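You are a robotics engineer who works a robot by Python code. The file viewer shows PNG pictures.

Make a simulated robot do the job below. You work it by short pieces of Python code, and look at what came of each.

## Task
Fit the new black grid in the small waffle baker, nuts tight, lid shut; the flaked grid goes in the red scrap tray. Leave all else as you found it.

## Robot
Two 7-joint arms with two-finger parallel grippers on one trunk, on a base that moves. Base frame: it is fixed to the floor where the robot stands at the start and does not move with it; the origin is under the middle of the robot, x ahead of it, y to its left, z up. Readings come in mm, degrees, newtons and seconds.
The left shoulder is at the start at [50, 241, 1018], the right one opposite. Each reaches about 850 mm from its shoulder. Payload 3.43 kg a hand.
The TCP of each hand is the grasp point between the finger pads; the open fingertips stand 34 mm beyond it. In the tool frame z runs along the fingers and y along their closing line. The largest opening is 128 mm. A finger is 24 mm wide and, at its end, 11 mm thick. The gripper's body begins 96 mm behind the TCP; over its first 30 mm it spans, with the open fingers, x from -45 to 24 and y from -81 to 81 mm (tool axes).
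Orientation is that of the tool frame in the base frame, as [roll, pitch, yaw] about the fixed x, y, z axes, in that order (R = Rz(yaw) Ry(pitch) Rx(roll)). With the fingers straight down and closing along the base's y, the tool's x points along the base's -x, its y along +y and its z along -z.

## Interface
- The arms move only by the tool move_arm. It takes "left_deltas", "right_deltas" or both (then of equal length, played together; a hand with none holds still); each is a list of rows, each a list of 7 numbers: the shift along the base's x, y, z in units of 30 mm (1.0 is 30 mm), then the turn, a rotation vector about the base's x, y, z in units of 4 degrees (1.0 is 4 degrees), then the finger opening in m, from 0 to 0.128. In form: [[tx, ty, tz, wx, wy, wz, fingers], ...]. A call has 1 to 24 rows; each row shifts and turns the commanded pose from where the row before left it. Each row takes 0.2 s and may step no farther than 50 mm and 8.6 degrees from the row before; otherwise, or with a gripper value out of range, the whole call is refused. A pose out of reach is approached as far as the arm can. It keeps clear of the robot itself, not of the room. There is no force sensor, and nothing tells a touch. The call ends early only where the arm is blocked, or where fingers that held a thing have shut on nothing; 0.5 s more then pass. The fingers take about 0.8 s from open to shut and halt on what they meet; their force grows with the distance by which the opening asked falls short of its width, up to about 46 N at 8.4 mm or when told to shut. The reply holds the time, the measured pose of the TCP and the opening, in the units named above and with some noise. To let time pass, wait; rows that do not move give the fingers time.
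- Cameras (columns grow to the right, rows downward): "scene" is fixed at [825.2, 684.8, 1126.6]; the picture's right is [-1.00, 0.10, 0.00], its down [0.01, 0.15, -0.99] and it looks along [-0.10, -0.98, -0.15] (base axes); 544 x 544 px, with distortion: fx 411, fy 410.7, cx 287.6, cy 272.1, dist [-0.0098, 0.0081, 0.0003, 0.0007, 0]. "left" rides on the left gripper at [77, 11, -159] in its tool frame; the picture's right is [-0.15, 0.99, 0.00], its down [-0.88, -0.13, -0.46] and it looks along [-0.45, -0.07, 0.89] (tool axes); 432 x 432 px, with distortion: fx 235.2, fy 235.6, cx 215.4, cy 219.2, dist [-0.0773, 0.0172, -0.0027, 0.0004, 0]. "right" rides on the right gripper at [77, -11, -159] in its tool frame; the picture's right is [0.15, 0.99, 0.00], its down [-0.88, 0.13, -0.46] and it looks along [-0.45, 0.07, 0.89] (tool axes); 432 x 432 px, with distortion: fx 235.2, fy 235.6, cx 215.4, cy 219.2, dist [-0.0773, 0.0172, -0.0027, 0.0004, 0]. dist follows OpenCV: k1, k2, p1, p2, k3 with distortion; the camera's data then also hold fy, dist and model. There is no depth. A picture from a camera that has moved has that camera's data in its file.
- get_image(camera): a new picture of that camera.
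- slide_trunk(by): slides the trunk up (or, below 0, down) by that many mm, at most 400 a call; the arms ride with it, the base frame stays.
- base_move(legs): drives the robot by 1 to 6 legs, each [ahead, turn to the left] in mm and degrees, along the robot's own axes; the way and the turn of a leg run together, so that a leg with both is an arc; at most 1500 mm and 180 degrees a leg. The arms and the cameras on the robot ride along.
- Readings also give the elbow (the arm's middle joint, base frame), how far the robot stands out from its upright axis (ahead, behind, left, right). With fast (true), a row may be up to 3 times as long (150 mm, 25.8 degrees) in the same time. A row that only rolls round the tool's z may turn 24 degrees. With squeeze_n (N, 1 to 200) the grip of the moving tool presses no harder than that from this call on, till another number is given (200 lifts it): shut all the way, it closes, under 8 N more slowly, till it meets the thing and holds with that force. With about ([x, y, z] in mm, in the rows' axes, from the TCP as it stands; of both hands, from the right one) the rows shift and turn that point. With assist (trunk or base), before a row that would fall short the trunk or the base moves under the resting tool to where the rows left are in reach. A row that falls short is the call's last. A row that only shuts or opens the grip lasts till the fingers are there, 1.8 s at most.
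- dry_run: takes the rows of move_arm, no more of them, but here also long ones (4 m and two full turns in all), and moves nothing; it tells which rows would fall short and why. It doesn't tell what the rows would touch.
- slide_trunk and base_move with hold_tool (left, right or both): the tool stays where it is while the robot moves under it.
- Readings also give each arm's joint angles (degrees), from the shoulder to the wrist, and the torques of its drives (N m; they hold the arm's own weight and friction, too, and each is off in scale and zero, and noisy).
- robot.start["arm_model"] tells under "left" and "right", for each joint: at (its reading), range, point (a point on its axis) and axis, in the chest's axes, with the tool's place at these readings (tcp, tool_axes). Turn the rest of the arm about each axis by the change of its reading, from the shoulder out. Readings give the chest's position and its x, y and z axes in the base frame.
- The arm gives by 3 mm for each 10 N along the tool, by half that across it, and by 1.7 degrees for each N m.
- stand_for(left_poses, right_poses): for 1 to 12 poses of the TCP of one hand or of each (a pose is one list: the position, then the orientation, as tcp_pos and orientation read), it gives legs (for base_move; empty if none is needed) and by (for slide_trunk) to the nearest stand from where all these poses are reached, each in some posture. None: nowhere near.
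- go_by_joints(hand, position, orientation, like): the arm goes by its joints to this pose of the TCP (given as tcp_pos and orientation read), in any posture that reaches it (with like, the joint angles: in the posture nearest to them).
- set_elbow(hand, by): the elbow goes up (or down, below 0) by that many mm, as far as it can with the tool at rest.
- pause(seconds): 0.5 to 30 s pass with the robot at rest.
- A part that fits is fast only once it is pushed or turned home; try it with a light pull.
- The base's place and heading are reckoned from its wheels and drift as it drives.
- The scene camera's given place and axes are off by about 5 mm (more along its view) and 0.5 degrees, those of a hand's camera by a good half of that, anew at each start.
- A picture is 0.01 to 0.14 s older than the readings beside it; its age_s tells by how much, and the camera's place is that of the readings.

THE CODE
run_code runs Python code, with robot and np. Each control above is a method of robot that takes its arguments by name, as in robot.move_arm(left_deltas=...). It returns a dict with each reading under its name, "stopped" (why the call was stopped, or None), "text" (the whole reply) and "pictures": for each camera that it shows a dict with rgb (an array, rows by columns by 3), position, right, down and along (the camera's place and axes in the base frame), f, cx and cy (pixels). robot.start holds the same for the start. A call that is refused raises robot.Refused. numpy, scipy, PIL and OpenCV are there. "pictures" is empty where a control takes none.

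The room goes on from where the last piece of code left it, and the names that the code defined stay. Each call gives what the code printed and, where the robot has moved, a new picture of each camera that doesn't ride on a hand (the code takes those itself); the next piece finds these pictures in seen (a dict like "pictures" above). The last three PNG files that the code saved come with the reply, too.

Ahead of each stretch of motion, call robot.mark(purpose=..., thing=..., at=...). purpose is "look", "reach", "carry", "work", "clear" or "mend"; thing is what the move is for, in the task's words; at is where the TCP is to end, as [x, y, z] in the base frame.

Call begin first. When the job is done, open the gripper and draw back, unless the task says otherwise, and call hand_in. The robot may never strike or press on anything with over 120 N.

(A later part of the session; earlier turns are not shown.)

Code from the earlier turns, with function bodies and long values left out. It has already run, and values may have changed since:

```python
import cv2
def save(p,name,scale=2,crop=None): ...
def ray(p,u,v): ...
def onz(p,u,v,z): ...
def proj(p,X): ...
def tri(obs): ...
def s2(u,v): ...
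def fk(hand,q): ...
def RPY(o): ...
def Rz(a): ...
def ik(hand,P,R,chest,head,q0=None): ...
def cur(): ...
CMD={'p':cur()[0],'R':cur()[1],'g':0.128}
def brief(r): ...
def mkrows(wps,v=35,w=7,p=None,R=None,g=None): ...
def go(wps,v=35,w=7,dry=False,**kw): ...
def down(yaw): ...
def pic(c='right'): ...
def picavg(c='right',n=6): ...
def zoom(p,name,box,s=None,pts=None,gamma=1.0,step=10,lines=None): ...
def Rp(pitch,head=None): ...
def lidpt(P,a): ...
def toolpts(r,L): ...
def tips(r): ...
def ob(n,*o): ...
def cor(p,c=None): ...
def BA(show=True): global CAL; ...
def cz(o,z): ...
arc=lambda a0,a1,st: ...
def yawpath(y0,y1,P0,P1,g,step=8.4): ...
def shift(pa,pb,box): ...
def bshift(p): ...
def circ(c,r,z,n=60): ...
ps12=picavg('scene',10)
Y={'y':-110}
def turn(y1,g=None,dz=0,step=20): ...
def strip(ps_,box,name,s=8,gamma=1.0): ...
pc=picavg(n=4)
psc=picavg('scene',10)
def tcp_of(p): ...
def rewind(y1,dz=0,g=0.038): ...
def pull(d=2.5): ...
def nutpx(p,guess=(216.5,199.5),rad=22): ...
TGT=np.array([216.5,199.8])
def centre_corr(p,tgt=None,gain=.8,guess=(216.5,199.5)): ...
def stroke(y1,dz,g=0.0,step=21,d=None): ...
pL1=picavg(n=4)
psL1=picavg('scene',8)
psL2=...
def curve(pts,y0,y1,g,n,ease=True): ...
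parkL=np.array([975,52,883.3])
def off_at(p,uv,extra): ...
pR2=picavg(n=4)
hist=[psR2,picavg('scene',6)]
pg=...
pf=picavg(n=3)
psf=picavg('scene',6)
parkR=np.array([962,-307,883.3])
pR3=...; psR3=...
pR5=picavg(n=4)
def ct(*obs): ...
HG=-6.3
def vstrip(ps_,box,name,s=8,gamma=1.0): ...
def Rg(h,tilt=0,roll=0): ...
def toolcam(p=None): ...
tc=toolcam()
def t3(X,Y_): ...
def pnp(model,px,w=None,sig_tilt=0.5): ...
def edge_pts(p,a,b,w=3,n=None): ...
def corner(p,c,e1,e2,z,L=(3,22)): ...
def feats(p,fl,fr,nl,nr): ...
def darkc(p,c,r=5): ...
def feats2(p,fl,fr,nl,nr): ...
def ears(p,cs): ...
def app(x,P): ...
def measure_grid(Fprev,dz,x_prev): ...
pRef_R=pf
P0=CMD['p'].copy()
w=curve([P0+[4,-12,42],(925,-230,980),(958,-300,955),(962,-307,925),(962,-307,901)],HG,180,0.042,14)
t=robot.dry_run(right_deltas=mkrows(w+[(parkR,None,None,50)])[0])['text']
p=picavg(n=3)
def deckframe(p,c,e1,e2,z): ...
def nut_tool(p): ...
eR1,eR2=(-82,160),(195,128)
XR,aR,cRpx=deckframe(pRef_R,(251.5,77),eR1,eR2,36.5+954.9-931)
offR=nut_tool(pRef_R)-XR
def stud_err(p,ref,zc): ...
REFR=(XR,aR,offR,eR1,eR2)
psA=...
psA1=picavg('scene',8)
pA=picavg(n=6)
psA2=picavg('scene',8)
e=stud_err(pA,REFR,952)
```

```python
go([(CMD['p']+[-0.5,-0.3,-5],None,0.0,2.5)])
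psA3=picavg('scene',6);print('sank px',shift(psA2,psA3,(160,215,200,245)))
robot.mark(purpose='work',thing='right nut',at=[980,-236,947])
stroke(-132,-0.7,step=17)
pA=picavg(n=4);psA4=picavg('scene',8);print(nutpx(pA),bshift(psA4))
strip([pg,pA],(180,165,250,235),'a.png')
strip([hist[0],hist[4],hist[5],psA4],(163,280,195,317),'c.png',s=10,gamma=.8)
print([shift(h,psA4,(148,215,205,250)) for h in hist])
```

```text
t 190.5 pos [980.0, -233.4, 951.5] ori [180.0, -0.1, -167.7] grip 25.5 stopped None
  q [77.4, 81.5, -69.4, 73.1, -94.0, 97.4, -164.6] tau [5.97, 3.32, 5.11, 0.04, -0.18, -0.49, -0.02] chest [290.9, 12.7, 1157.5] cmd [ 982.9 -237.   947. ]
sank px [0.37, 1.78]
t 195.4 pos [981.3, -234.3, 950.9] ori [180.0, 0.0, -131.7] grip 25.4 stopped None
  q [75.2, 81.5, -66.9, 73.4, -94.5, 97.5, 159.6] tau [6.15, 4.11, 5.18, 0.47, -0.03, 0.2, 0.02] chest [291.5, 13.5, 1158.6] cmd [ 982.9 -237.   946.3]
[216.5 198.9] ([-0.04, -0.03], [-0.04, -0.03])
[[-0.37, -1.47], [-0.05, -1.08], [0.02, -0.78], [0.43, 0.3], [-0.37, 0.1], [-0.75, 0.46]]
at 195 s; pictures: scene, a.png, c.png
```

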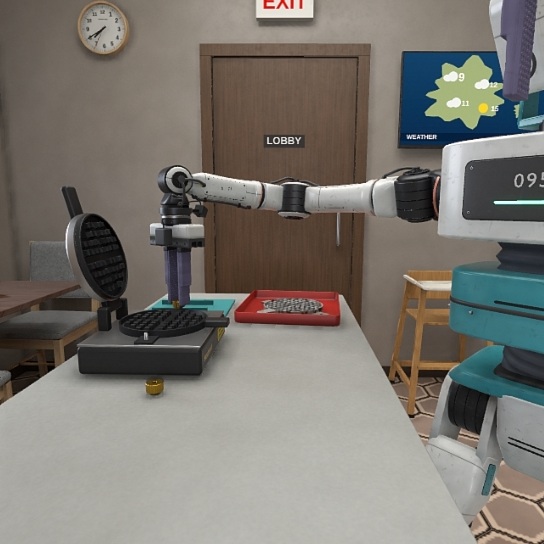

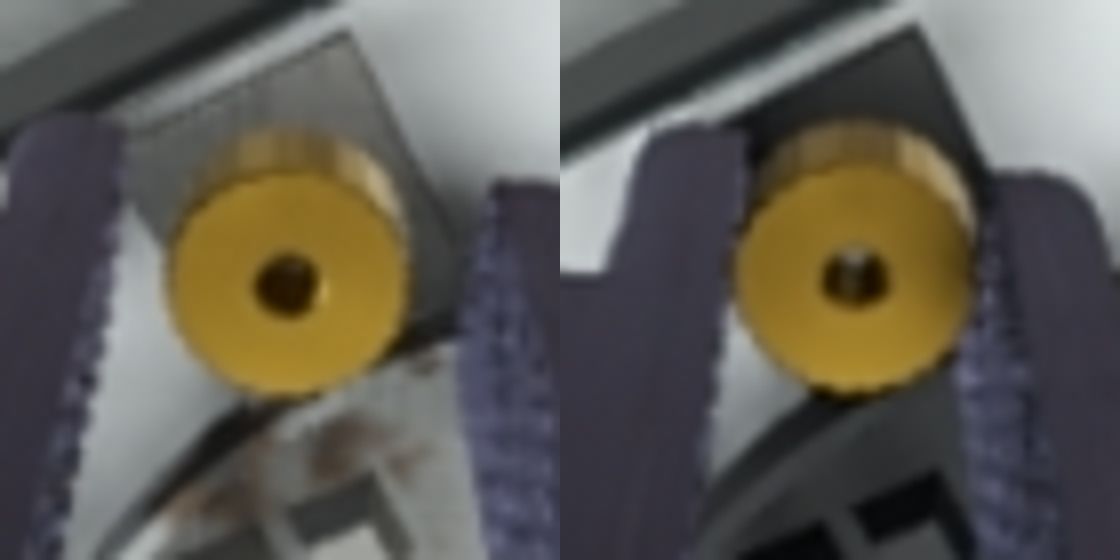

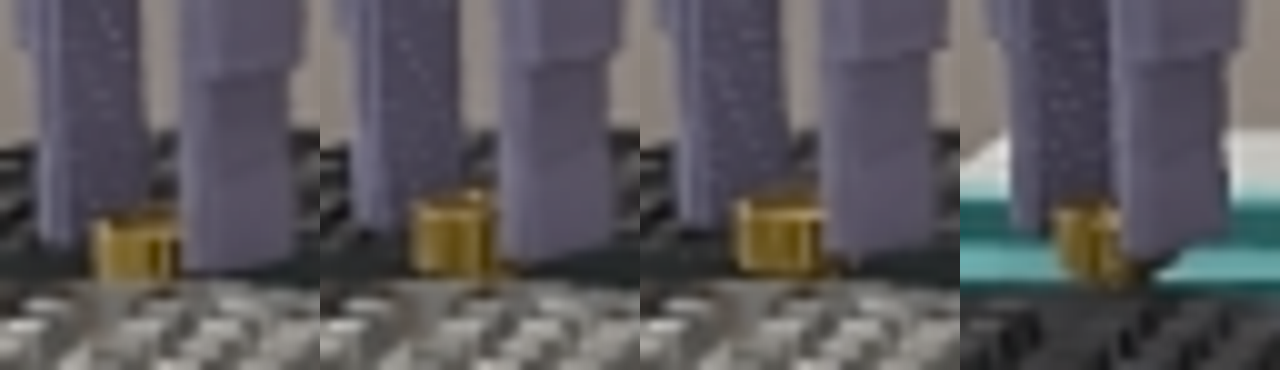

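```python
f=pull(4.2);psA5=picavg('scene',6);s=shift(psA4,psA5,(148,215,205,250));print(s)
h2=[]
if abs(s[1])<0.5:
    rewind(192,-2.6)
    for k in range(3):
        pq=picavg(n=3)
        r=stroke(-132,-0.9,d=centre_corr(pq,gain=.6))
        pq=picavg(n=3);q=picavg('scene',8);h2.append(q);b=bshift(q);print(k+2,b,nutpx(pq),shift(hist[0],q,(148,215,205,250)))
        assert np.abs(b).max()<.4 and r['right_grip_width']>23 and not r['stopped']
        if abs(r['right_joint torques'][6])>0.3: break
        if k<2: rewind(192)
    strip([hist[0],hist[1]]+h2,(163,280,195,317),'c.png',s=8,gamma=.8)
    strip([pR2,pq],(180,165,250,235),'a.png')
```

```text
t 195.7 pos [981.4, -234.2, 950.9] ori [179.9, -0.1, -131.5] grip 25.4 stopped None
  q [75.3, 81.4, -66.9, 73.3, -94.6, 97.7, 159.5] tau [9.68, 4.91, 7.29, -0.06, -0.38, 0.0, -0.11] chest [291.8, 13.4, 1158.4] cmd [ 982.9 -237.   950.5]
   followed 0.0
[-0.24, 0.01]
t 200.0 pos [981.6, -234.7, 951.1] ori [179.7, 0.1, -167.4] grip 37.6 stopped None
  q [75.5, 81.6, -67.4, 73.2, -94.1, 97.2, -165.0] tau [8.07, 3.52, 5.94, 0.74, -0.07, 0.18, -0.01] chest [292.5, 13.6, 1160.0] cmd [ 982.9 -237.   947.9]
   nut px [217.  199.4] off [-0.5  0.2  0. ]
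t 204.9 pos [981.4, -234.8, 950.4] ori [179.9, 0.1, -131.8] grip 25.3 stopped None
  q [76.1, 81.6, -68.0, 73.3, -94.2, 97.3, 159.5] tau [5.83, 4.88, 4.92, -0.57, -0.45, 0.52, 0.04] chest [291.8, 14.2, 1158.0] cmd [ 982.9 -237.   947. ]
2 ([-0.06, -0.01], [-0.05, -0.02]) [216.6 198.8] [-0.49, -1.18]
t 208.9 pos [980.9, -234.6, 948.3] ori [179.5, 0.0, -167.4] grip 38.2 stopped None
  q [75.5, 81.7, -67.9, 73.2, -93.9, 96.6, -165.0] tau [7.3, 3.38, 5.88, 0.28, -0.09, 0.16, 0.0] chest [292.3, 13.1, 1159.1] cmd [ 982.9 -237.   947. ]
   nut px [217.8 199.7] off [-0.4  1.   0. ]
t 213.8 pos [981.0, -235.1, 948.8] ori [180.0, 0.1, -132.0] grip 25.4 stopped None
  q [72.1, 81.6, -64.3, 73.7, -94.7, 96.8, 159.9] tau [6.57, 5.0, 5.64, 1.24, 0.38, 0.59, 0.01] chest [291.9, 11.9, 1160.3] cmd [ 982.6 -236.4  946.1]
3 ([-0.06, -0.01], [-0.04, -0.01]) [216.5 200.2] [-0.25, 0.09]
t 217.8 pos [981.3, -235.3, 948.6] ori [179.6, -0.1, -167.5] grip 38.3 stopped None
  q [72.2, 81.5, -64.2, 73.2, -94.5, 97.1, -165.0] tau [7.19, 4.88, 5.76, 0.73, -0.01, 0.06, 0.01] chest [291.9, 12.8, 1159.8] cmd [ 982.6 -236.4  946.1]
   nut px [217.1 199.7] off [-0.3  0.4  0. ]
t 222.9 pos [981.3, -235.1, 946.8] ori [-180.0, 0.0, -131.8] grip 25.9 stopped None
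  q [68.5, 81.2, -59.8, 73.5, -95.7, 97.7, 159.6] tau [8.4, 5.79, 7.04, 0.62, -0.22, -0.13, -0.01] chest [292.0, 12.7, 1159.6] cmd [ 982.6 -236.4  945.2]
4 ([-0.05, -0.02], [-0.04, -0.0]) [216.7 199.7] [-0.42, 0.51]
at 223 s; pictures: scene, c.png, a.png
```

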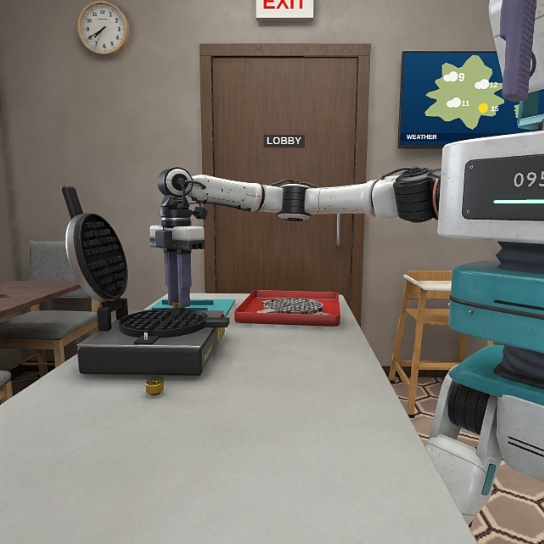

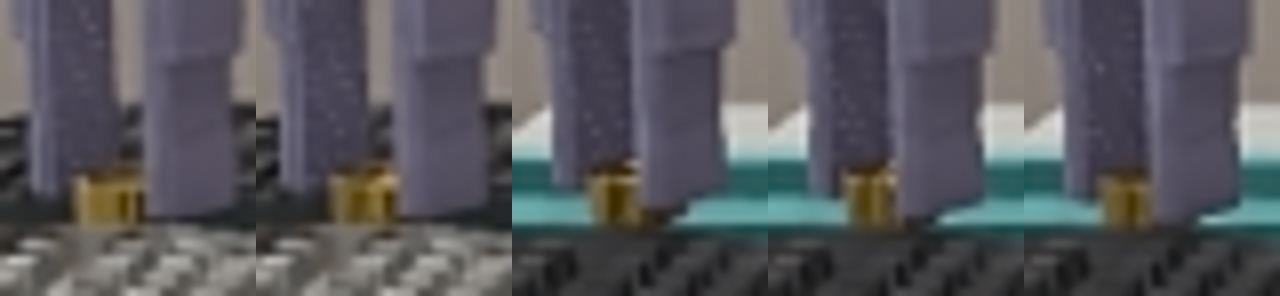

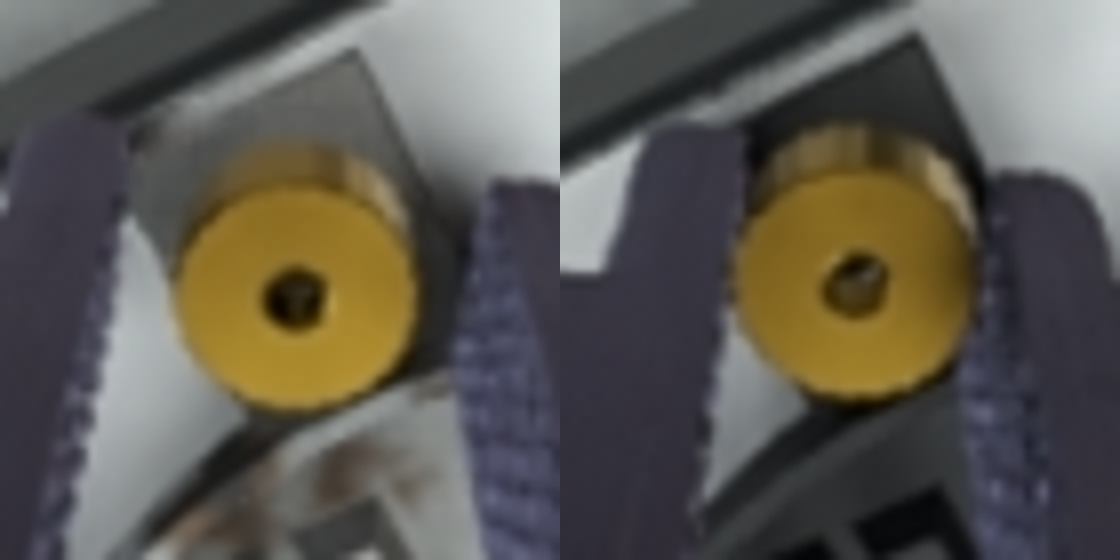

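```python
rewind(192,0.7)
pq=picavg(n=3);d=centre_corr(pq,gain=.6)
go(([(CMD['p']+d,None,None)] if np.linalg.norm(d)>.4 else [])+[(None,None,0.0)])
def tighten(ymin,chunk,thr,step):
    while Y['y']-chunk>=ymin:
        r=turn(Y['y']-chunk,0.0,step=step);tau=r['right_joint torques'][6]
        lag=(r['right_orientation'][2]-Y['y']+180)%360-180
        b=bshift(picavg('scene',3));print('   yaw',Y['y'],'lag',round(lag,1),'tau7',tau,b,nutpx(picavg(n=2)))
        if abs(tau)>thr or r['stopped'] or np.abs(b).max()>.35: return True
    return False
hit=tighten(-132,54,0.2,13.5)
pq=picavg(n=3);q=picavg('scene',8)
strip([hist[0],q],(163,280,195,317),'c.png',s=12,gamma=.8)
strip([pR2,pq],(180,165,250,235),'a.png')
```

```text
t 227.3 pos [981.7, -234.8, 947.5] ori [179.6, 0.0, -167.4] grip 37.6 stopped None
  q [68.2, 81.2, -59.3, 73.3, -95.4, 97.7, -165.0] tau [7.27, 5.71, 5.88, 0.64, 0.08, 0.09, -0.08] chest [291.9, 12.8, 1159.9] cmd [ 982.6 -236.4  945.9]
   nut px [216.9 199.2] off [-0.7  0.2  0. ]
t 228.1 pos [981.3, -234.7, 947.5] ori [179.5, 0.0, -167.3] grip 25.9 stopped None
  q [68.1, 81.3, -59.3, 73.3, -95.3, 97.6, -165.1] tau [7.5, 6.49, 5.8, -0.17, -0.66, 0.27, -0.01] chest [291.8, 13.1, 1159.9] cmd [ 982.2 -236.3  945.9]
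t 229.3 pos [979.8, -233.5, 947.0] ori [179.6, -0.1, 138.3] grip 25.9 stopped None
  q [72.1, 81.8, -64.2, 73.9, -94.4, 96.7, -110.4] tau [7.31, 7.29, 6.32, -0.44, -0.7, 0.47, 0.01] chest [292.1, 13.1, 1159.8] cmd [ 982.2 -236.3  945.9]
   yaw 138 lag 0.3 tau7 0.01 ([-0.05, -0.01], [-0.04, -0.0]) [216.7 199.4]
t 230.4 pos [980.2, -233.2, 946.9] ori [179.6, -0.1, 84.3] grip 25.9 stopped None
  q [70.4, 81.7, -62.3, 74.2, -95.0, 96.8, -56.1] tau [6.41, 5.97, 5.58, 0.25, -0.14, 0.74, 0.0] chest [292.2, 13.0, 1159.8] cmd [ 982.2 -236.3  945.9]
   yaw 84 lag 0.3 tau7 0.0 ([-0.05, -0.01], [-0.07, 0.01]) [216.6 199.5]
t 231.5 pos [981.1, -234.2, 947.5] ori [179.8, -0.2, 30.7] grip 25.9 stopped None
  q [69.0, 81.4, -60.3, 74.1, -95.7, 97.4, -2.5] tau [8.18, 6.87, 6.22, 0.23, 0.0, 1.35, 0.18] chest [293.3, 13.2, 1158.3] cmd [ 982.2 -236.3  945.9]
   yaw 30 lag 0.7 tau7 0.18 ([-0.05, -0.01], [-0.04, -0.01]) [216.5 199.4]
t 232.6 pos [981.7, -233.7, 948.4] ori [-179.8, 0.2, -23.2] grip 25.9 stopped None
  q [67.4, 81.0, -58.2, 73.4, -95.9, 98.1, 50.9] tau [7.71, 8.01, 6.28, 0.28, -0.48, 0.49, 0.18] chest [291.5, 13.9, 1159.5] cmd [ 982.2 -236.3  945.9]
   yaw -24 lag 0.8 tau7 0.18 ([-0.05, -0.01], [-0.06, -0.01]) [216.6 198.4]
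t 233.8 pos [981.8, -233.5, 948.8] ori [-179.9, -0.1, -77.0] grip 25.9 stopped None
  q [69.2, 81.2, -60.4, 73.7, -95.6, 97.7, 105.0] tau [6.76, 6.51, 5.54, -0.01, 0.11, 0.78, 0.36] chest [291.4, 13.8, 1159.3] cmd [ 982.2 -236.3  945.9]
   yaw -78 lag 1.0 tau7 0.36 ([-0.04, -0.01], [-0.05, -0.02]) [216.6 198.2]
at 234 s; pictures: scene, c.png, a.png
```

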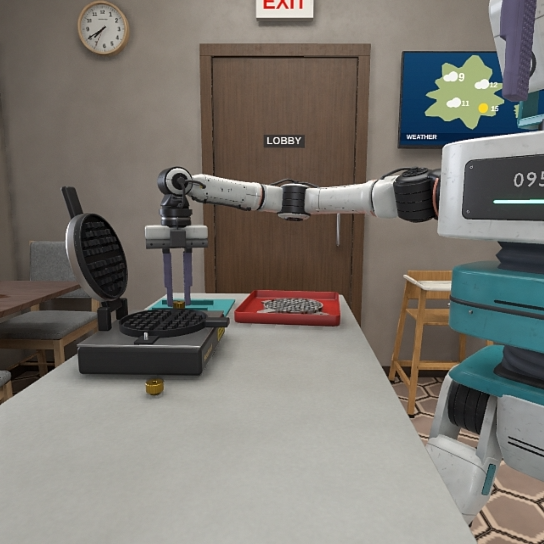

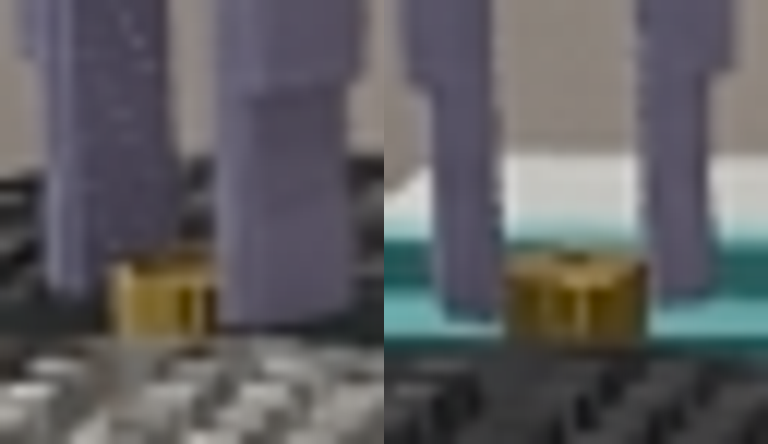

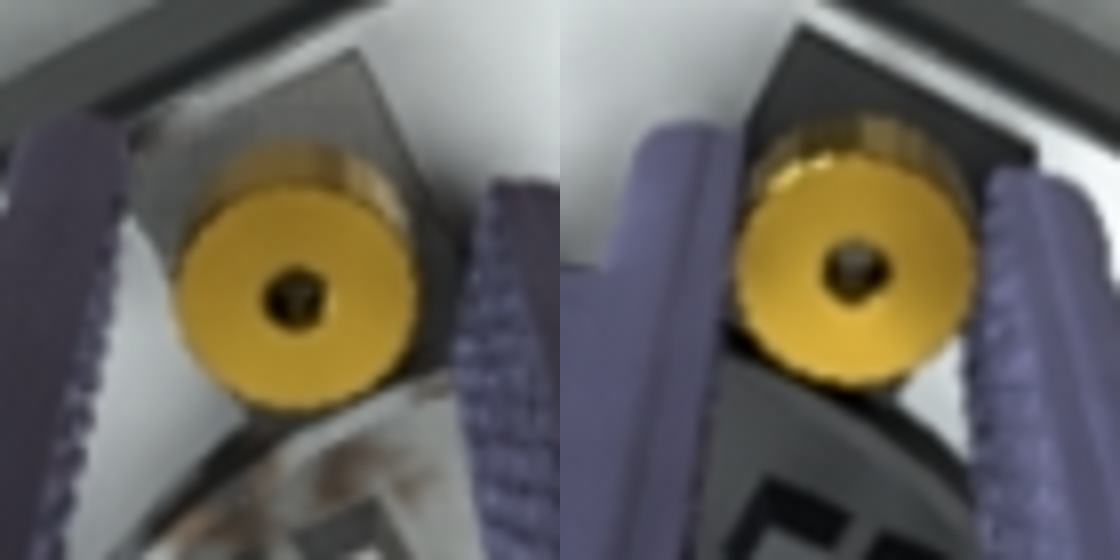

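```python
seq=[pq]
for k in range(4):
    r=turn(Y['y']-8,0.0,step=4);tau=r['right_joint torques'][6];lag=(r['right_orientation'][2]-Y['y']+180)%360-180
    p=picavg(n=6);seq.append(p);b=bshift(picavg('scene',3));print('   yaw',Y['y'],'lag',round(lag,1),'tau7',tau,b,nutpx(p))
    if tau>0.9 or r['stopped'] or np.abs(b).max()>.35: break
strip(seq,(192,172,242,222),'a.png',s=6)
```

```text
t 234.6 pos [981.7, -235.1, 947.3] ori [179.9, 0.4, -85.5] grip 25.8 stopped None
  q [69.0, 81.3, -60.0, 73.2, -95.4, 97.7, 112.9] tau [7.18, 6.42, 5.57, 0.3, 0.01, 0.77, 0.18] chest [291.4, 13.9, 1159.3] cmd [ 982.2 -236.3  945.9]
   yaw -86 lag 0.5 tau7 0.18 ([-0.04, -0.01], [-0.04, -0.02]) [216.4 199.8]
t 235.4 pos [981.5, -235.1, 947.3] ori [-180.0, -0.1, -93.6] grip 25.5 stopped None
  q [68.8, 81.1, -59.8, 73.4, -95.9, 98.0, 121.2] tau [7.51, 4.66, 5.64, 0.85, 0.55, 0.58, 0.11] chest [291.3, 13.7, 1159.3] cmd [ 982.2 -236.3  945.9]
   yaw -94 lag 0.4 tau7 0.11 ([-0.05, -0.01], [-0.05, -0.02]) [216.2 200. ]
t 236.0 pos [980.8, -234.0, 947.7] ori [179.9, -0.1, -100.4] grip 25.5 stopped None
  q [68.7, 80.9, -59.5, 73.3, -96.0, 98.3, 128.2] tau [6.69, 5.05, 5.43, 0.64, 0.51, 0.66, 0.5] chest [291.5, 13.7, 1159.3] cmd [ 982.2 -236.3  945.9]
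   yaw -102 lag 1.6 tau7 0.5 ([-0.04, -0.01], [-0.05, -0.0]) [216.5 198.4]
t 236.7 pos [981.6, -233.2, 947.1] ori [179.9, -0.1, -108.8] grip 26.0 stopped None
  q [68.4, 80.8, -59.2, 73.4, -96.0, 98.2, 136.7] tau [6.92, 5.08, 5.36, 0.54, 0.41, 0.85, 0.33] chest [291.5, 13.7, 1159.3] cmd [ 982.2 -236.3  945.9]
   yaw -110 lag 1.2 tau7 0.33 ([-0.04, -0.02], [-0.05, -0.0]) [216.7 197.8]
at 237 s; pictures: scene, a.png
```

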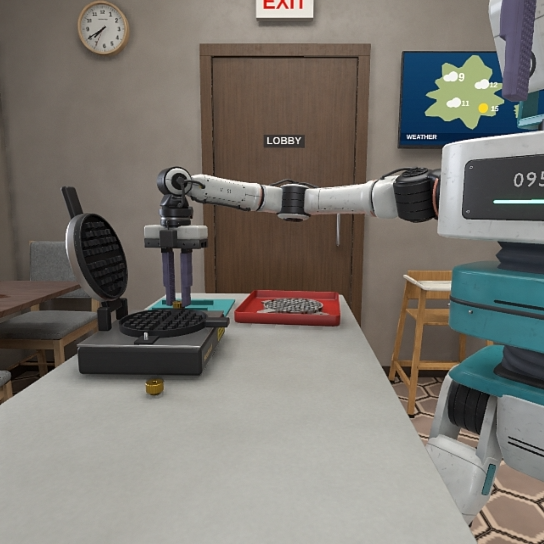

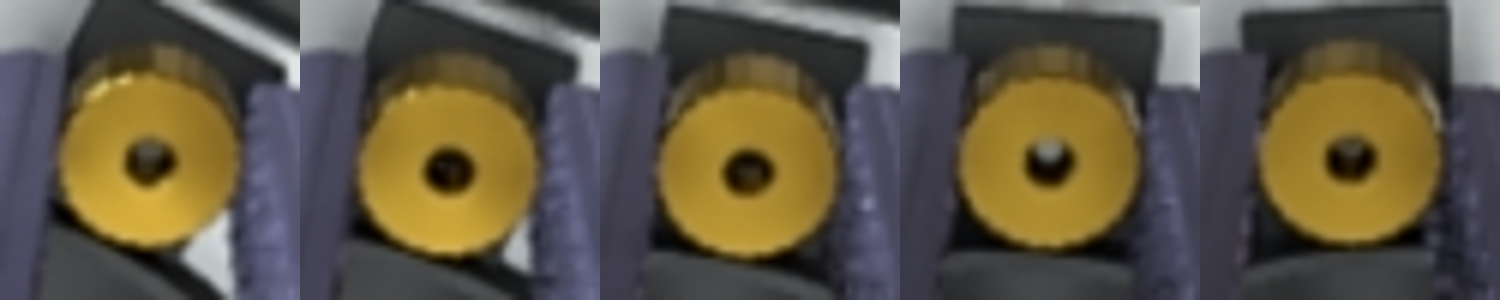

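```python
robot.mark(purpose='clear',thing='right nut',at=[982,-236,975])
go([(None,None,0.042)])
pRt=picavg(n=6);psRt=picavg('scene',8)
P0=CMD['p'].copy()
w=curve([P0+[0,0,20],(975,-222,988),(955,-120,1000),(965,0,990),(974,46,955),(975,52,925),(975,52,901)],Y['y'],180,0.042,20)
t=robot.dry_run(right_deltas=mkrows(w+[(parkL,None,None,50)])[0])['text'];print(t)
if 'short' not in t:
    robot.mark(purpose='reach',thing='left nut',at=list(parkL))
    go(w,fast=True);Y['y']=180
    p=picavg(n=4);uv=nutpx(p,(217,192));d=off_at(p,uv,18);print(uv,d);save(p,'r.png',2)
    if np.linalg.norm(d)<5:
        go([(CMD['p']+d*.7+[0,0,-18.4],None,0.038,7)])
        p=picavg(n=4);print(nutpx(p))
        q=picavg('scene',10);strip([psL2,q],(163,288,195,317),'a.png',s=16,gamma=.8)
save(pc,'b.png',2)
```

```text
t 237.4 pos [979.9, -234.1, 947.5] ori [180.0, -0.2, -109.8] grip 41.9 stopped None
  q [68.3, 81.0, -59.2, 73.7, -95.9, 98.1, 137.8] tau [7.83, 4.98, 5.91, 0.4, -0.01, 0.13, 0.02] chest [291.2, 13.7, 1159.3] cmd [ 982.2 -236.3  945.9]
every row is in reach
t 241.9 pos [974.2, 53.5, 901.3] ori [179.6, 0.1, -179.5] grip 41.9 stopped None
  q [77.8, 45.1, -71.6, 64.7, -101.9, 94.6, -126.1] tau [14.38, 2.0, 5.44, 1.65, 0.07, 0.06, 0.01] chest [291.2, 13.7, 1159.4] cmd [975.  52. 901.]
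[217.3 193.1] [0.7 1.  0. ]
t 242.9 pos [973.9, 53.4, 885.4] ori [179.6, 0.1, -179.5] grip 38.0 stopped None
  q [76.2, 44.7, -72.0, 63.9, -102.3, 92.7, -126.4] tau [13.93, 1.81, 5.21, 1.22, -0.01, 0.0, 0.01] chest [291.2, 13.7, 1159.4] cmd [975.5  52.7 882.6]
[216.6 199.3]
at 243 s; pictures: scene, r.png, a.png, b.png
```

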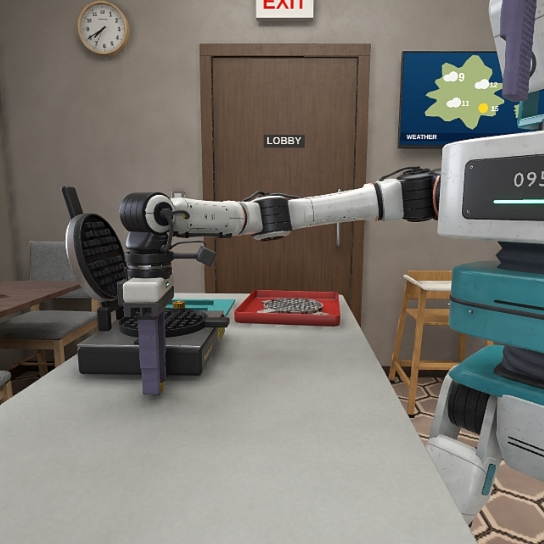

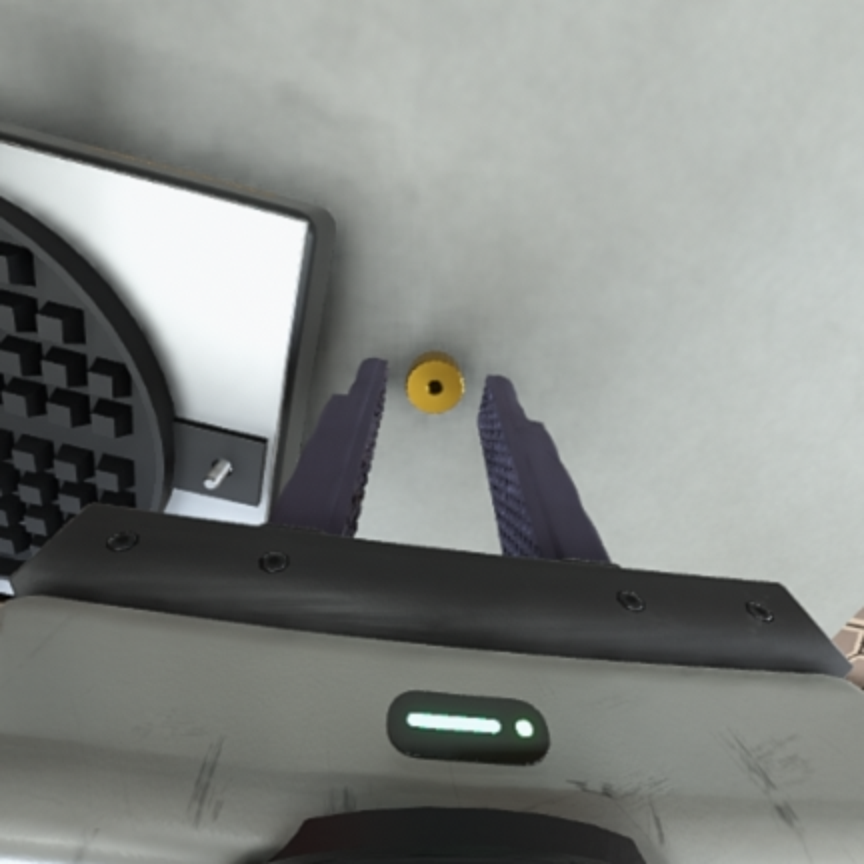

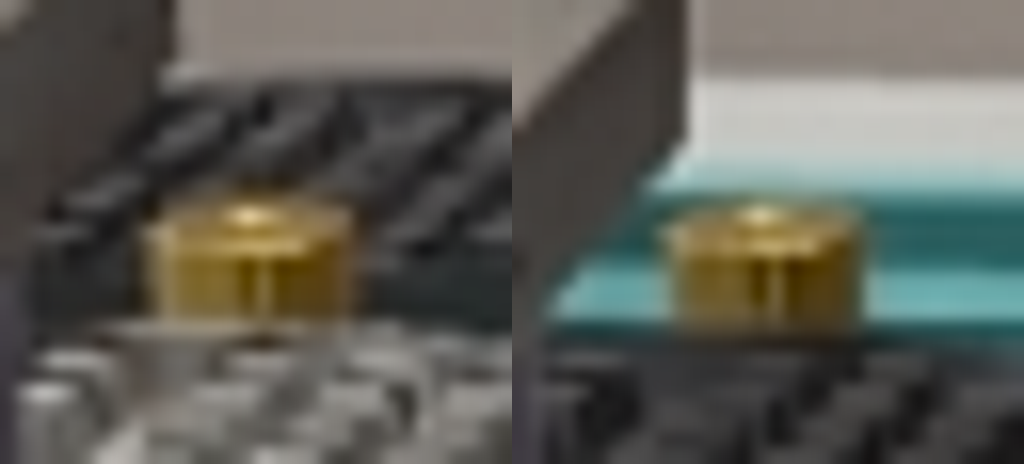

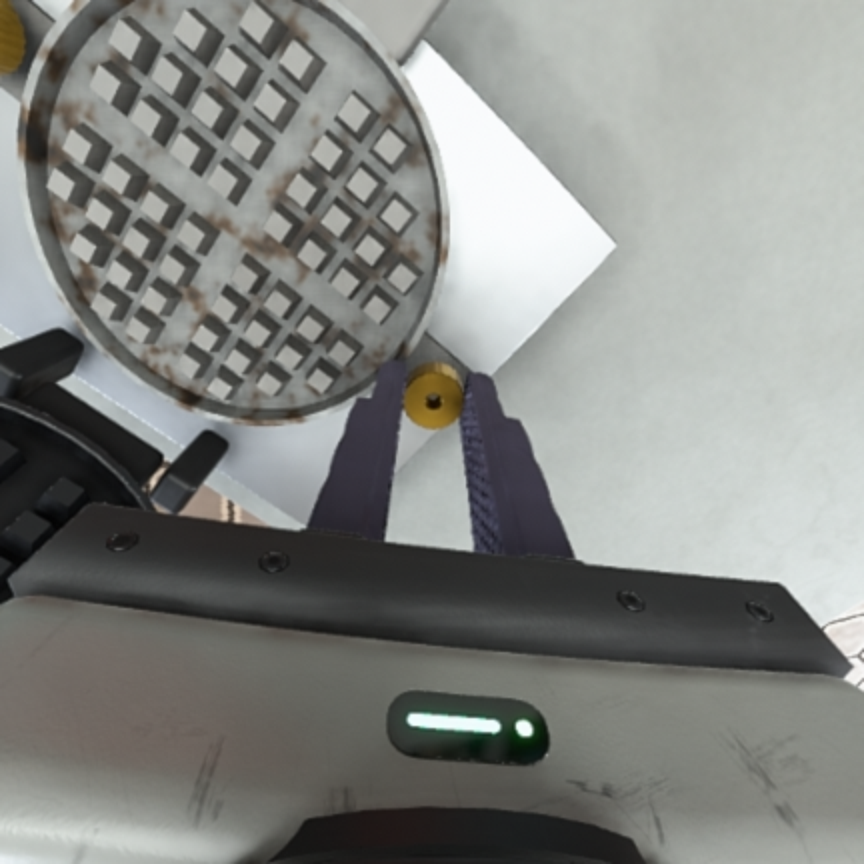

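```python
go([(None,None,0.0)])
p=picavg(n=3);print(nutpx(p))
eL1,eL2=(-188,-205),(-125,125)
XL,aL,cLpx=deckframe(pc,(308,122),eL1,eL2,36.5+946.8-931);offL=nut_tool(pc)-XL;print(XL,aL,cLpx,offL)
REFL=(XL,aL,offL,eL1,eL2)
stud_err(pL1,REFL,972.3)
def zscene(q,guess):
    # hand height in command units, from the gripper body's shift in the scene picture
    box=(108,228,170,262);dv=int(round(-(guess-946.8)/1.66))
    a=np.asarray(psc['rgb'],np.float32).mean(2)[box[1]:box[3],128:168];b=np.asarray(q['rgb'],np.float32).mean(2)[box[1]+dv:box[3]+dv,128:168]
    s=cv2.findTransformECC(a,b,np.eye(2,3,dtype=np.float32),cv2.MOTION_TRANSLATION,(3,100,1e-6),None,1)[1][:,2]
    return 946.8-(dv+s[1])*1.55
print(zscene(psL1,972.3))
if np.linalg.norm(nutpx(p)-TGT)<2:
    robot.mark(purpose='carry',thing='left nut',at=[1003,-27,952])
    go(curve([(975.5,52.5,915),(978,46,955),(992,6,978),(1005,-27,974),(1005.6,-29.5,963)],180,206,0.0,12));Y['y']=206
    pB=picavg(n=6);psB=picavg('scene',8);zc=zscene(psB,963);print(zc);e=stud_err(pB,REFL,zc)
    save(pB,'r.png',2);strip([psL1,psB],(125,305,170,350),'c.png',s=14,gamma=.8)
```

```text
t 243.7 pos [973.9, 53.5, 885.1] ori [179.6, 0.1, -179.5] grip 25.8 stopped None
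  q [76.2, 44.7, -72.0, 63.9, -102.3, 92.6, -126.4] tau [14.78, 2.2, 5.44, 1.2, 0.01, 0.12, -0.04] chest [291.2, 13.8, 1159.4] cmd [975.5  52.7 882.6]
[216.3 199.5]
[71.8 69. ] [ -57.5 -147.7] [308.2 122.5] [-73.2 -68.7]
corner [72.  69.1] ang [0.44, 0.52] stud-nut (tool) [0.24, -0.65]
973.5283
t 246.5 pos [1003.5, -28.9, 966.8] ori [-180.0, -0.1, -153.5] grip 25.8 stopped None
  q [84.6, 53.1, -71.1, 62.2, -99.8, 101.3, -162.2] tau [13.49, 1.63, 5.4, 0.83, 0.05, 0.06, -0.05] chest [291.3, 13.8, 1159.4] cmd [1005.6  -29.5  963. ]
964.2635
corner [70.8 69.9] ang [0.41, 0.41] stud-nut (tool) [-1.28, 0.57]
at 247 s; pictures: scene, r.png, c.png
```

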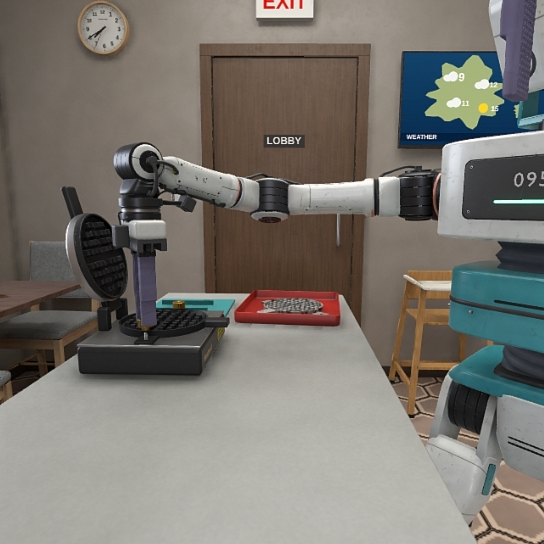

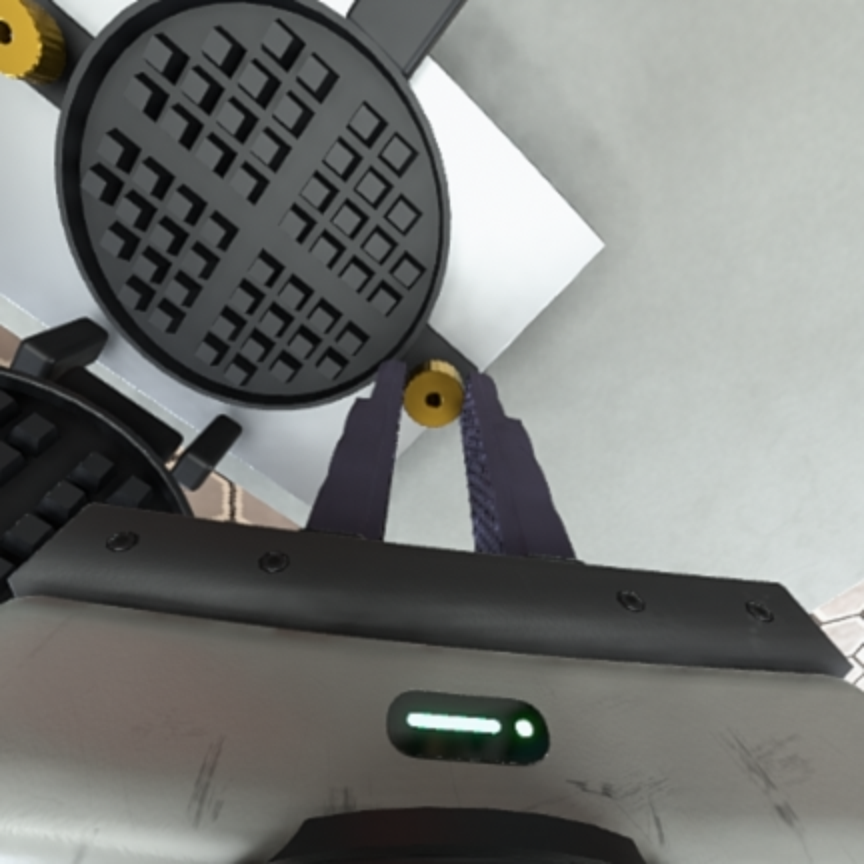

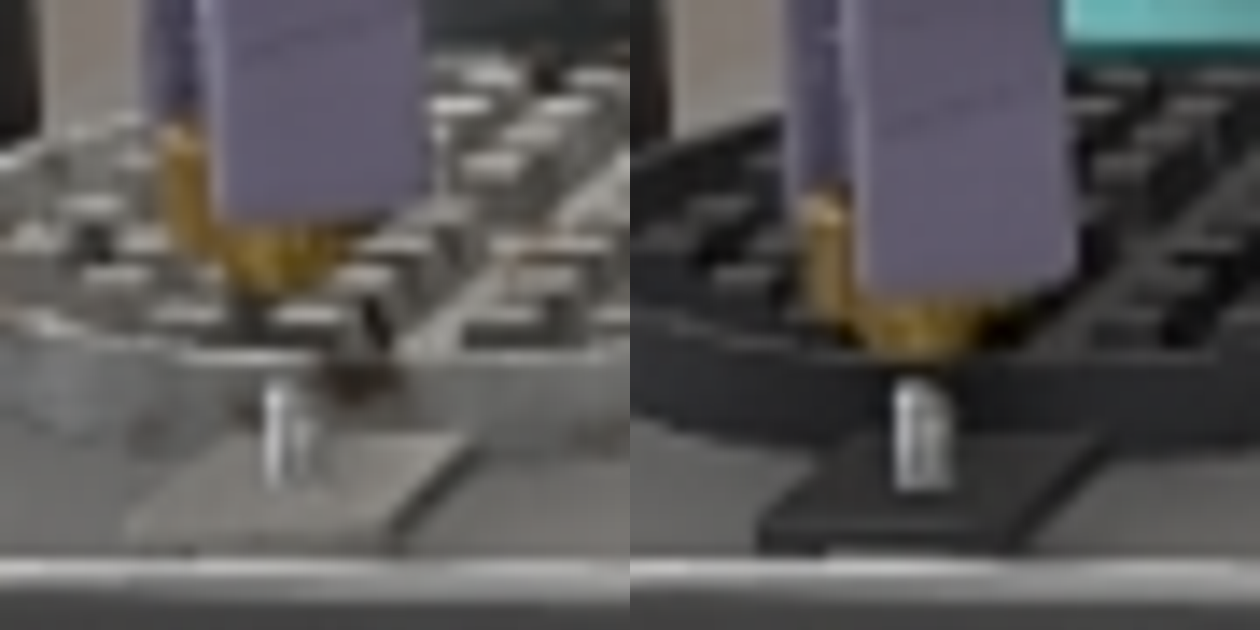

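```python
go([(CMD['p']+[0.4,0.9,-3.5],None,0.0,2.5)])
pB=picavg(n=6);psB1=picavg('scene',8);zc=zscene(psB1,960);print(zc);e=stud_err(pB,REFL,zc)
c=down(206)@np.array([e[0]*.7,e[1]*.7,0])
go([(CMD['p']+c+[0,0,-1],None,0.0,3),(CMD['p']+c+[0,0,-6.5],None,0.0,2)])
pB=picavg(n=6);psB2=picavg('scene',8);zc=zscene(psB2,954);print(zc);e=stud_err(pB,REFL,zc)
strip([psB1,psB2],(125,305,170,350),'c.png',s=14,gamma=.8)
strip([pc,pB],(180,165,250,235),'a.png')
```

```text
t 247.5 pos [1004.4, -28.5, 960.7] ori [180.0, -0.1, -153.5] grip 25.8 stopped None
  q [84.1, 53.1, -71.2, 62.2, -99.8, 100.8, -162.1] tau [13.52, 1.81, 5.58, 1.34, 0.07, 0.1, -0.07] chest [291.2, 13.7, 1159.4] cmd [1006.   -28.6  959.5]
959.93225
corner [71.4 69.4] ang [0.28, 0.26] stud-nut (tool) [-0.77, 0.2]
t 248.6 pos [1004.2, -26.8, 955.7] ori [180.0, -0.1, -153.5] grip 25.8 stopped None
  q [83.4, 53.1, -71.3, 62.2, -99.9, 100.0, -162.1] tau [13.5, 2.02, 5.48, 1.45, 0.03, 0.03, -0.03] chest [291.3, 13.8, 1159.4] cmd [1006.4  -28.2  953. ]
953.90045
corner [71.8 69. ] ang [0.31, 0.3] stud-nut (tool) [-0.31, -0.16]
at 249 s; pictures: scene, c.png, a.png
```

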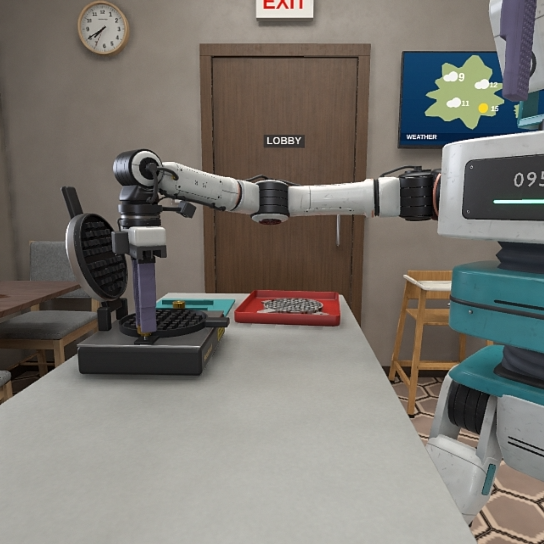

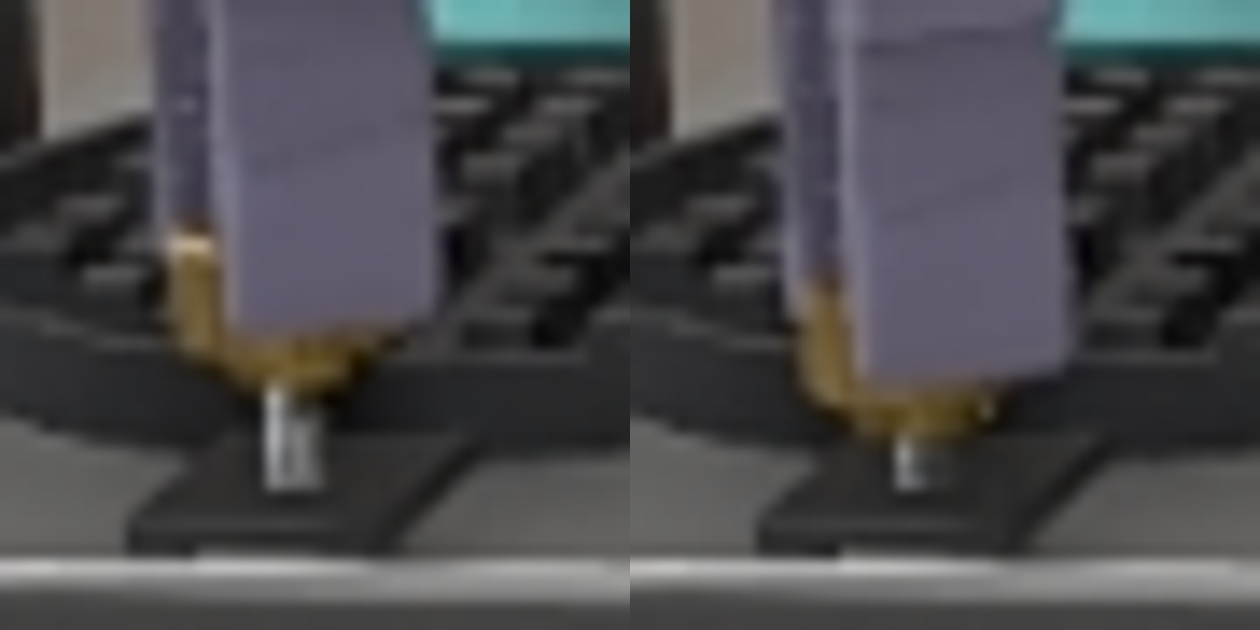

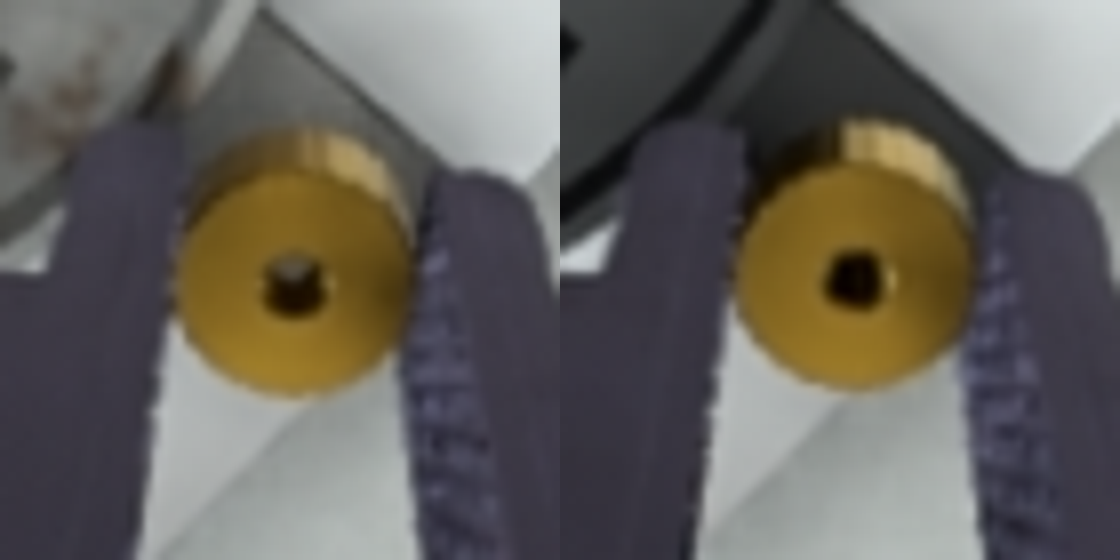

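```python
go([(CMD['p']+[0,0,-5.7],None,0.0,2.5)])
q=picavg('scene',6);print(zscene(q,950))
robot.mark(purpose='work',thing='left nut',at=[1003,-27,947])
stroke(-110,-0.7,step=17)
psB4=picavg('scene',8);print(nutpx(picavg(n=2)),bshift(psB4))
f=pull(4.5);psB5=picavg('scene',6);s=shift(psB4,psB5,(128,225,188,262));print(s)
h3=[psB4]
if abs(s[1])<0.6:
    rewind(206,-2.4)
    for k in range(3):
        pq=picavg(n=3)
        r=stroke(-110,-0.85,d=centre_corr(pq,gain=.6))
        pq=picavg(n=3);q=picavg('scene',8);h3.append(q);b=bshift(q);print(k+2,b,nutpx(pq),shift(ps12,q,(128,225,188,262)))
        assert np.abs(b).max()<.4 and r['right_grip_width']>23 and not r['stopped']
        if abs(r['right_joint torques'][6])>0.3: break
        if k<2: rewind(206)
strip([ps12]+h3,(130,315,160,350),'c.png',s=9,gamma=.8)
```

```text
t 249.5 pos [1004.2, -25.8, 952.5] ori [179.9, -0.1, -153.5] grip 25.8 stopped None
  q [83.0, 53.0, -71.3, 61.9, -99.9, 99.6, -162.3] tau [12.18, 1.5, 4.4, 1.0, -0.23, -0.34, -0.01] chest [291.6, 13.4, 1159.6] cmd [1006.4  -28.2  947.3]
950.62115
t 254.3 pos [1004.3, -27.6, 950.8] ori [179.9, -0.3, -109.3] grip 25.8 stopped None
  q [75.7, 50.6, -57.0, 61.6, -108.9, 104.7, 152.1] tau [12.23, 0.62, 4.48, 2.13, 0.32, -0.57, 0.03] chest [291.8, 13.1, 1159.9] cmd [1006.4  -28.2  946.6]
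[216.4 199.6] ([-0.02, 0.05], [-0.14, 0.14])
t 254.9 pos [1004.4, -27.6, 950.8] ori [179.8, -0.3, -109.5] grip 25.8 stopped None
  q [75.8, 50.6, -57.0, 61.7, -108.9, 104.9, 152.3] tau [16.32, 2.26, 6.79, 2.87, 0.42, -0.61, 0.0] chest [291.9, 12.1, 1159.4] cmd [1006.4  -28.2  951.1]
   followed 0.0
[-0.28, 0.02]
t 258.7 pos [1004.4, -27.3, 949.8] ori [179.6, 0.2, -153.5] grip 37.7 stopped None
  q [83.0, 53.3, -71.6, 62.1, -99.5, 99.0, -162.5] tau [13.73, 1.01, 5.08, 0.82, -0.08, 0.03, -0.1] chest [291.6, 12.4, 1159.5] cmd [1006.4  -28.2  948.7]
   nut px [217.  198.3] off [-1.4 -0.5  0. ]
t 263.5 pos [1005.5, -27.8, 949.8] ori [179.8, 0.1, -109.6] grip 25.2 stopped None
  q [74.7, 50.4, -55.2, 61.6, -109.5, 104.9, 151.9] tau [14.71, 4.1, 5.14, 1.19, -0.68, 0.27, 0.01] chest [291.4, 12.6, 1159.5] cmd [1005.6  -28.5  947.9]
2 ([-0.01, 0.04], [-0.15, 0.13]) [216.7 198.5] [-1.89, -1.74]
t 267.2 pos [1004.1, -25.6, 950.2] ori [179.9, -0.3, -153.1] grip 38.4 stopped None
  q [82.8, 52.8, -71.1, 61.6, -99.9, 99.6, -162.8] tau [13.93, 1.71, 4.9, 0.69, -0.08, 0.22, 0.01] chest [291.6, 12.2, 1159.6] cmd [1005.6  -28.5  947.9]
   nut px [215.9 198.7] off [-0.5 -1.   0. ]
t 271.9 pos [1004.5, -28.3, 948.1] ori [179.7, -0.1, -109.8] grip 25.7 stopped None
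  q [75.8, 51.1, -57.7, 62.1, -108.1, 104.2, 152.7] tau [12.62, 2.16, 4.99, 2.04, 0.39, 0.53, 0.0] chest [291.9, 12.3, 1158.9] cmd [1005.2  -29.1  947. ]
3 ([-0.02, 0.05], [-0.14, 0.13]) [216.6 199.6] [-1.41, -1.16]
t 275.8 pos [1004.0, -26.3, 948.9] ori [179.8, 0.1, -153.5] grip 37.8 stopped None
  q [83.1, 53.3, -71.9, 62.5, -99.5, 99.1, -162.0] tau [13.71, 1.05, 5.15, 0.85, -0.06, 0.18, 0.0] chest [291.6, 12.3, 1158.9] cmd [1005.2  -29.1  947. ]
   nut px [215.4 198.3] off [-0.6 -1.5  0. ]
t 280.6 pos [1003.9, -28.0, 948.5] ori [-179.9, 0.2, -109.6] grip 25.3 stopped None
  q [75.6, 51.5, -57.7, 62.7, -107.9, 103.9, 152.8] tau [12.47, 3.96, 4.85, 1.23, 0.17, 0.9, -0.04] chest [291.8, 12.6, 1158.9] cmd [1004.9  -30.1  946.2]
4 ([-0.01, 0.04], [-0.14, 0.14]) [216.4 199.4] [-0.88, -1.27]
at 281 s; pictures: scene, c.png
```

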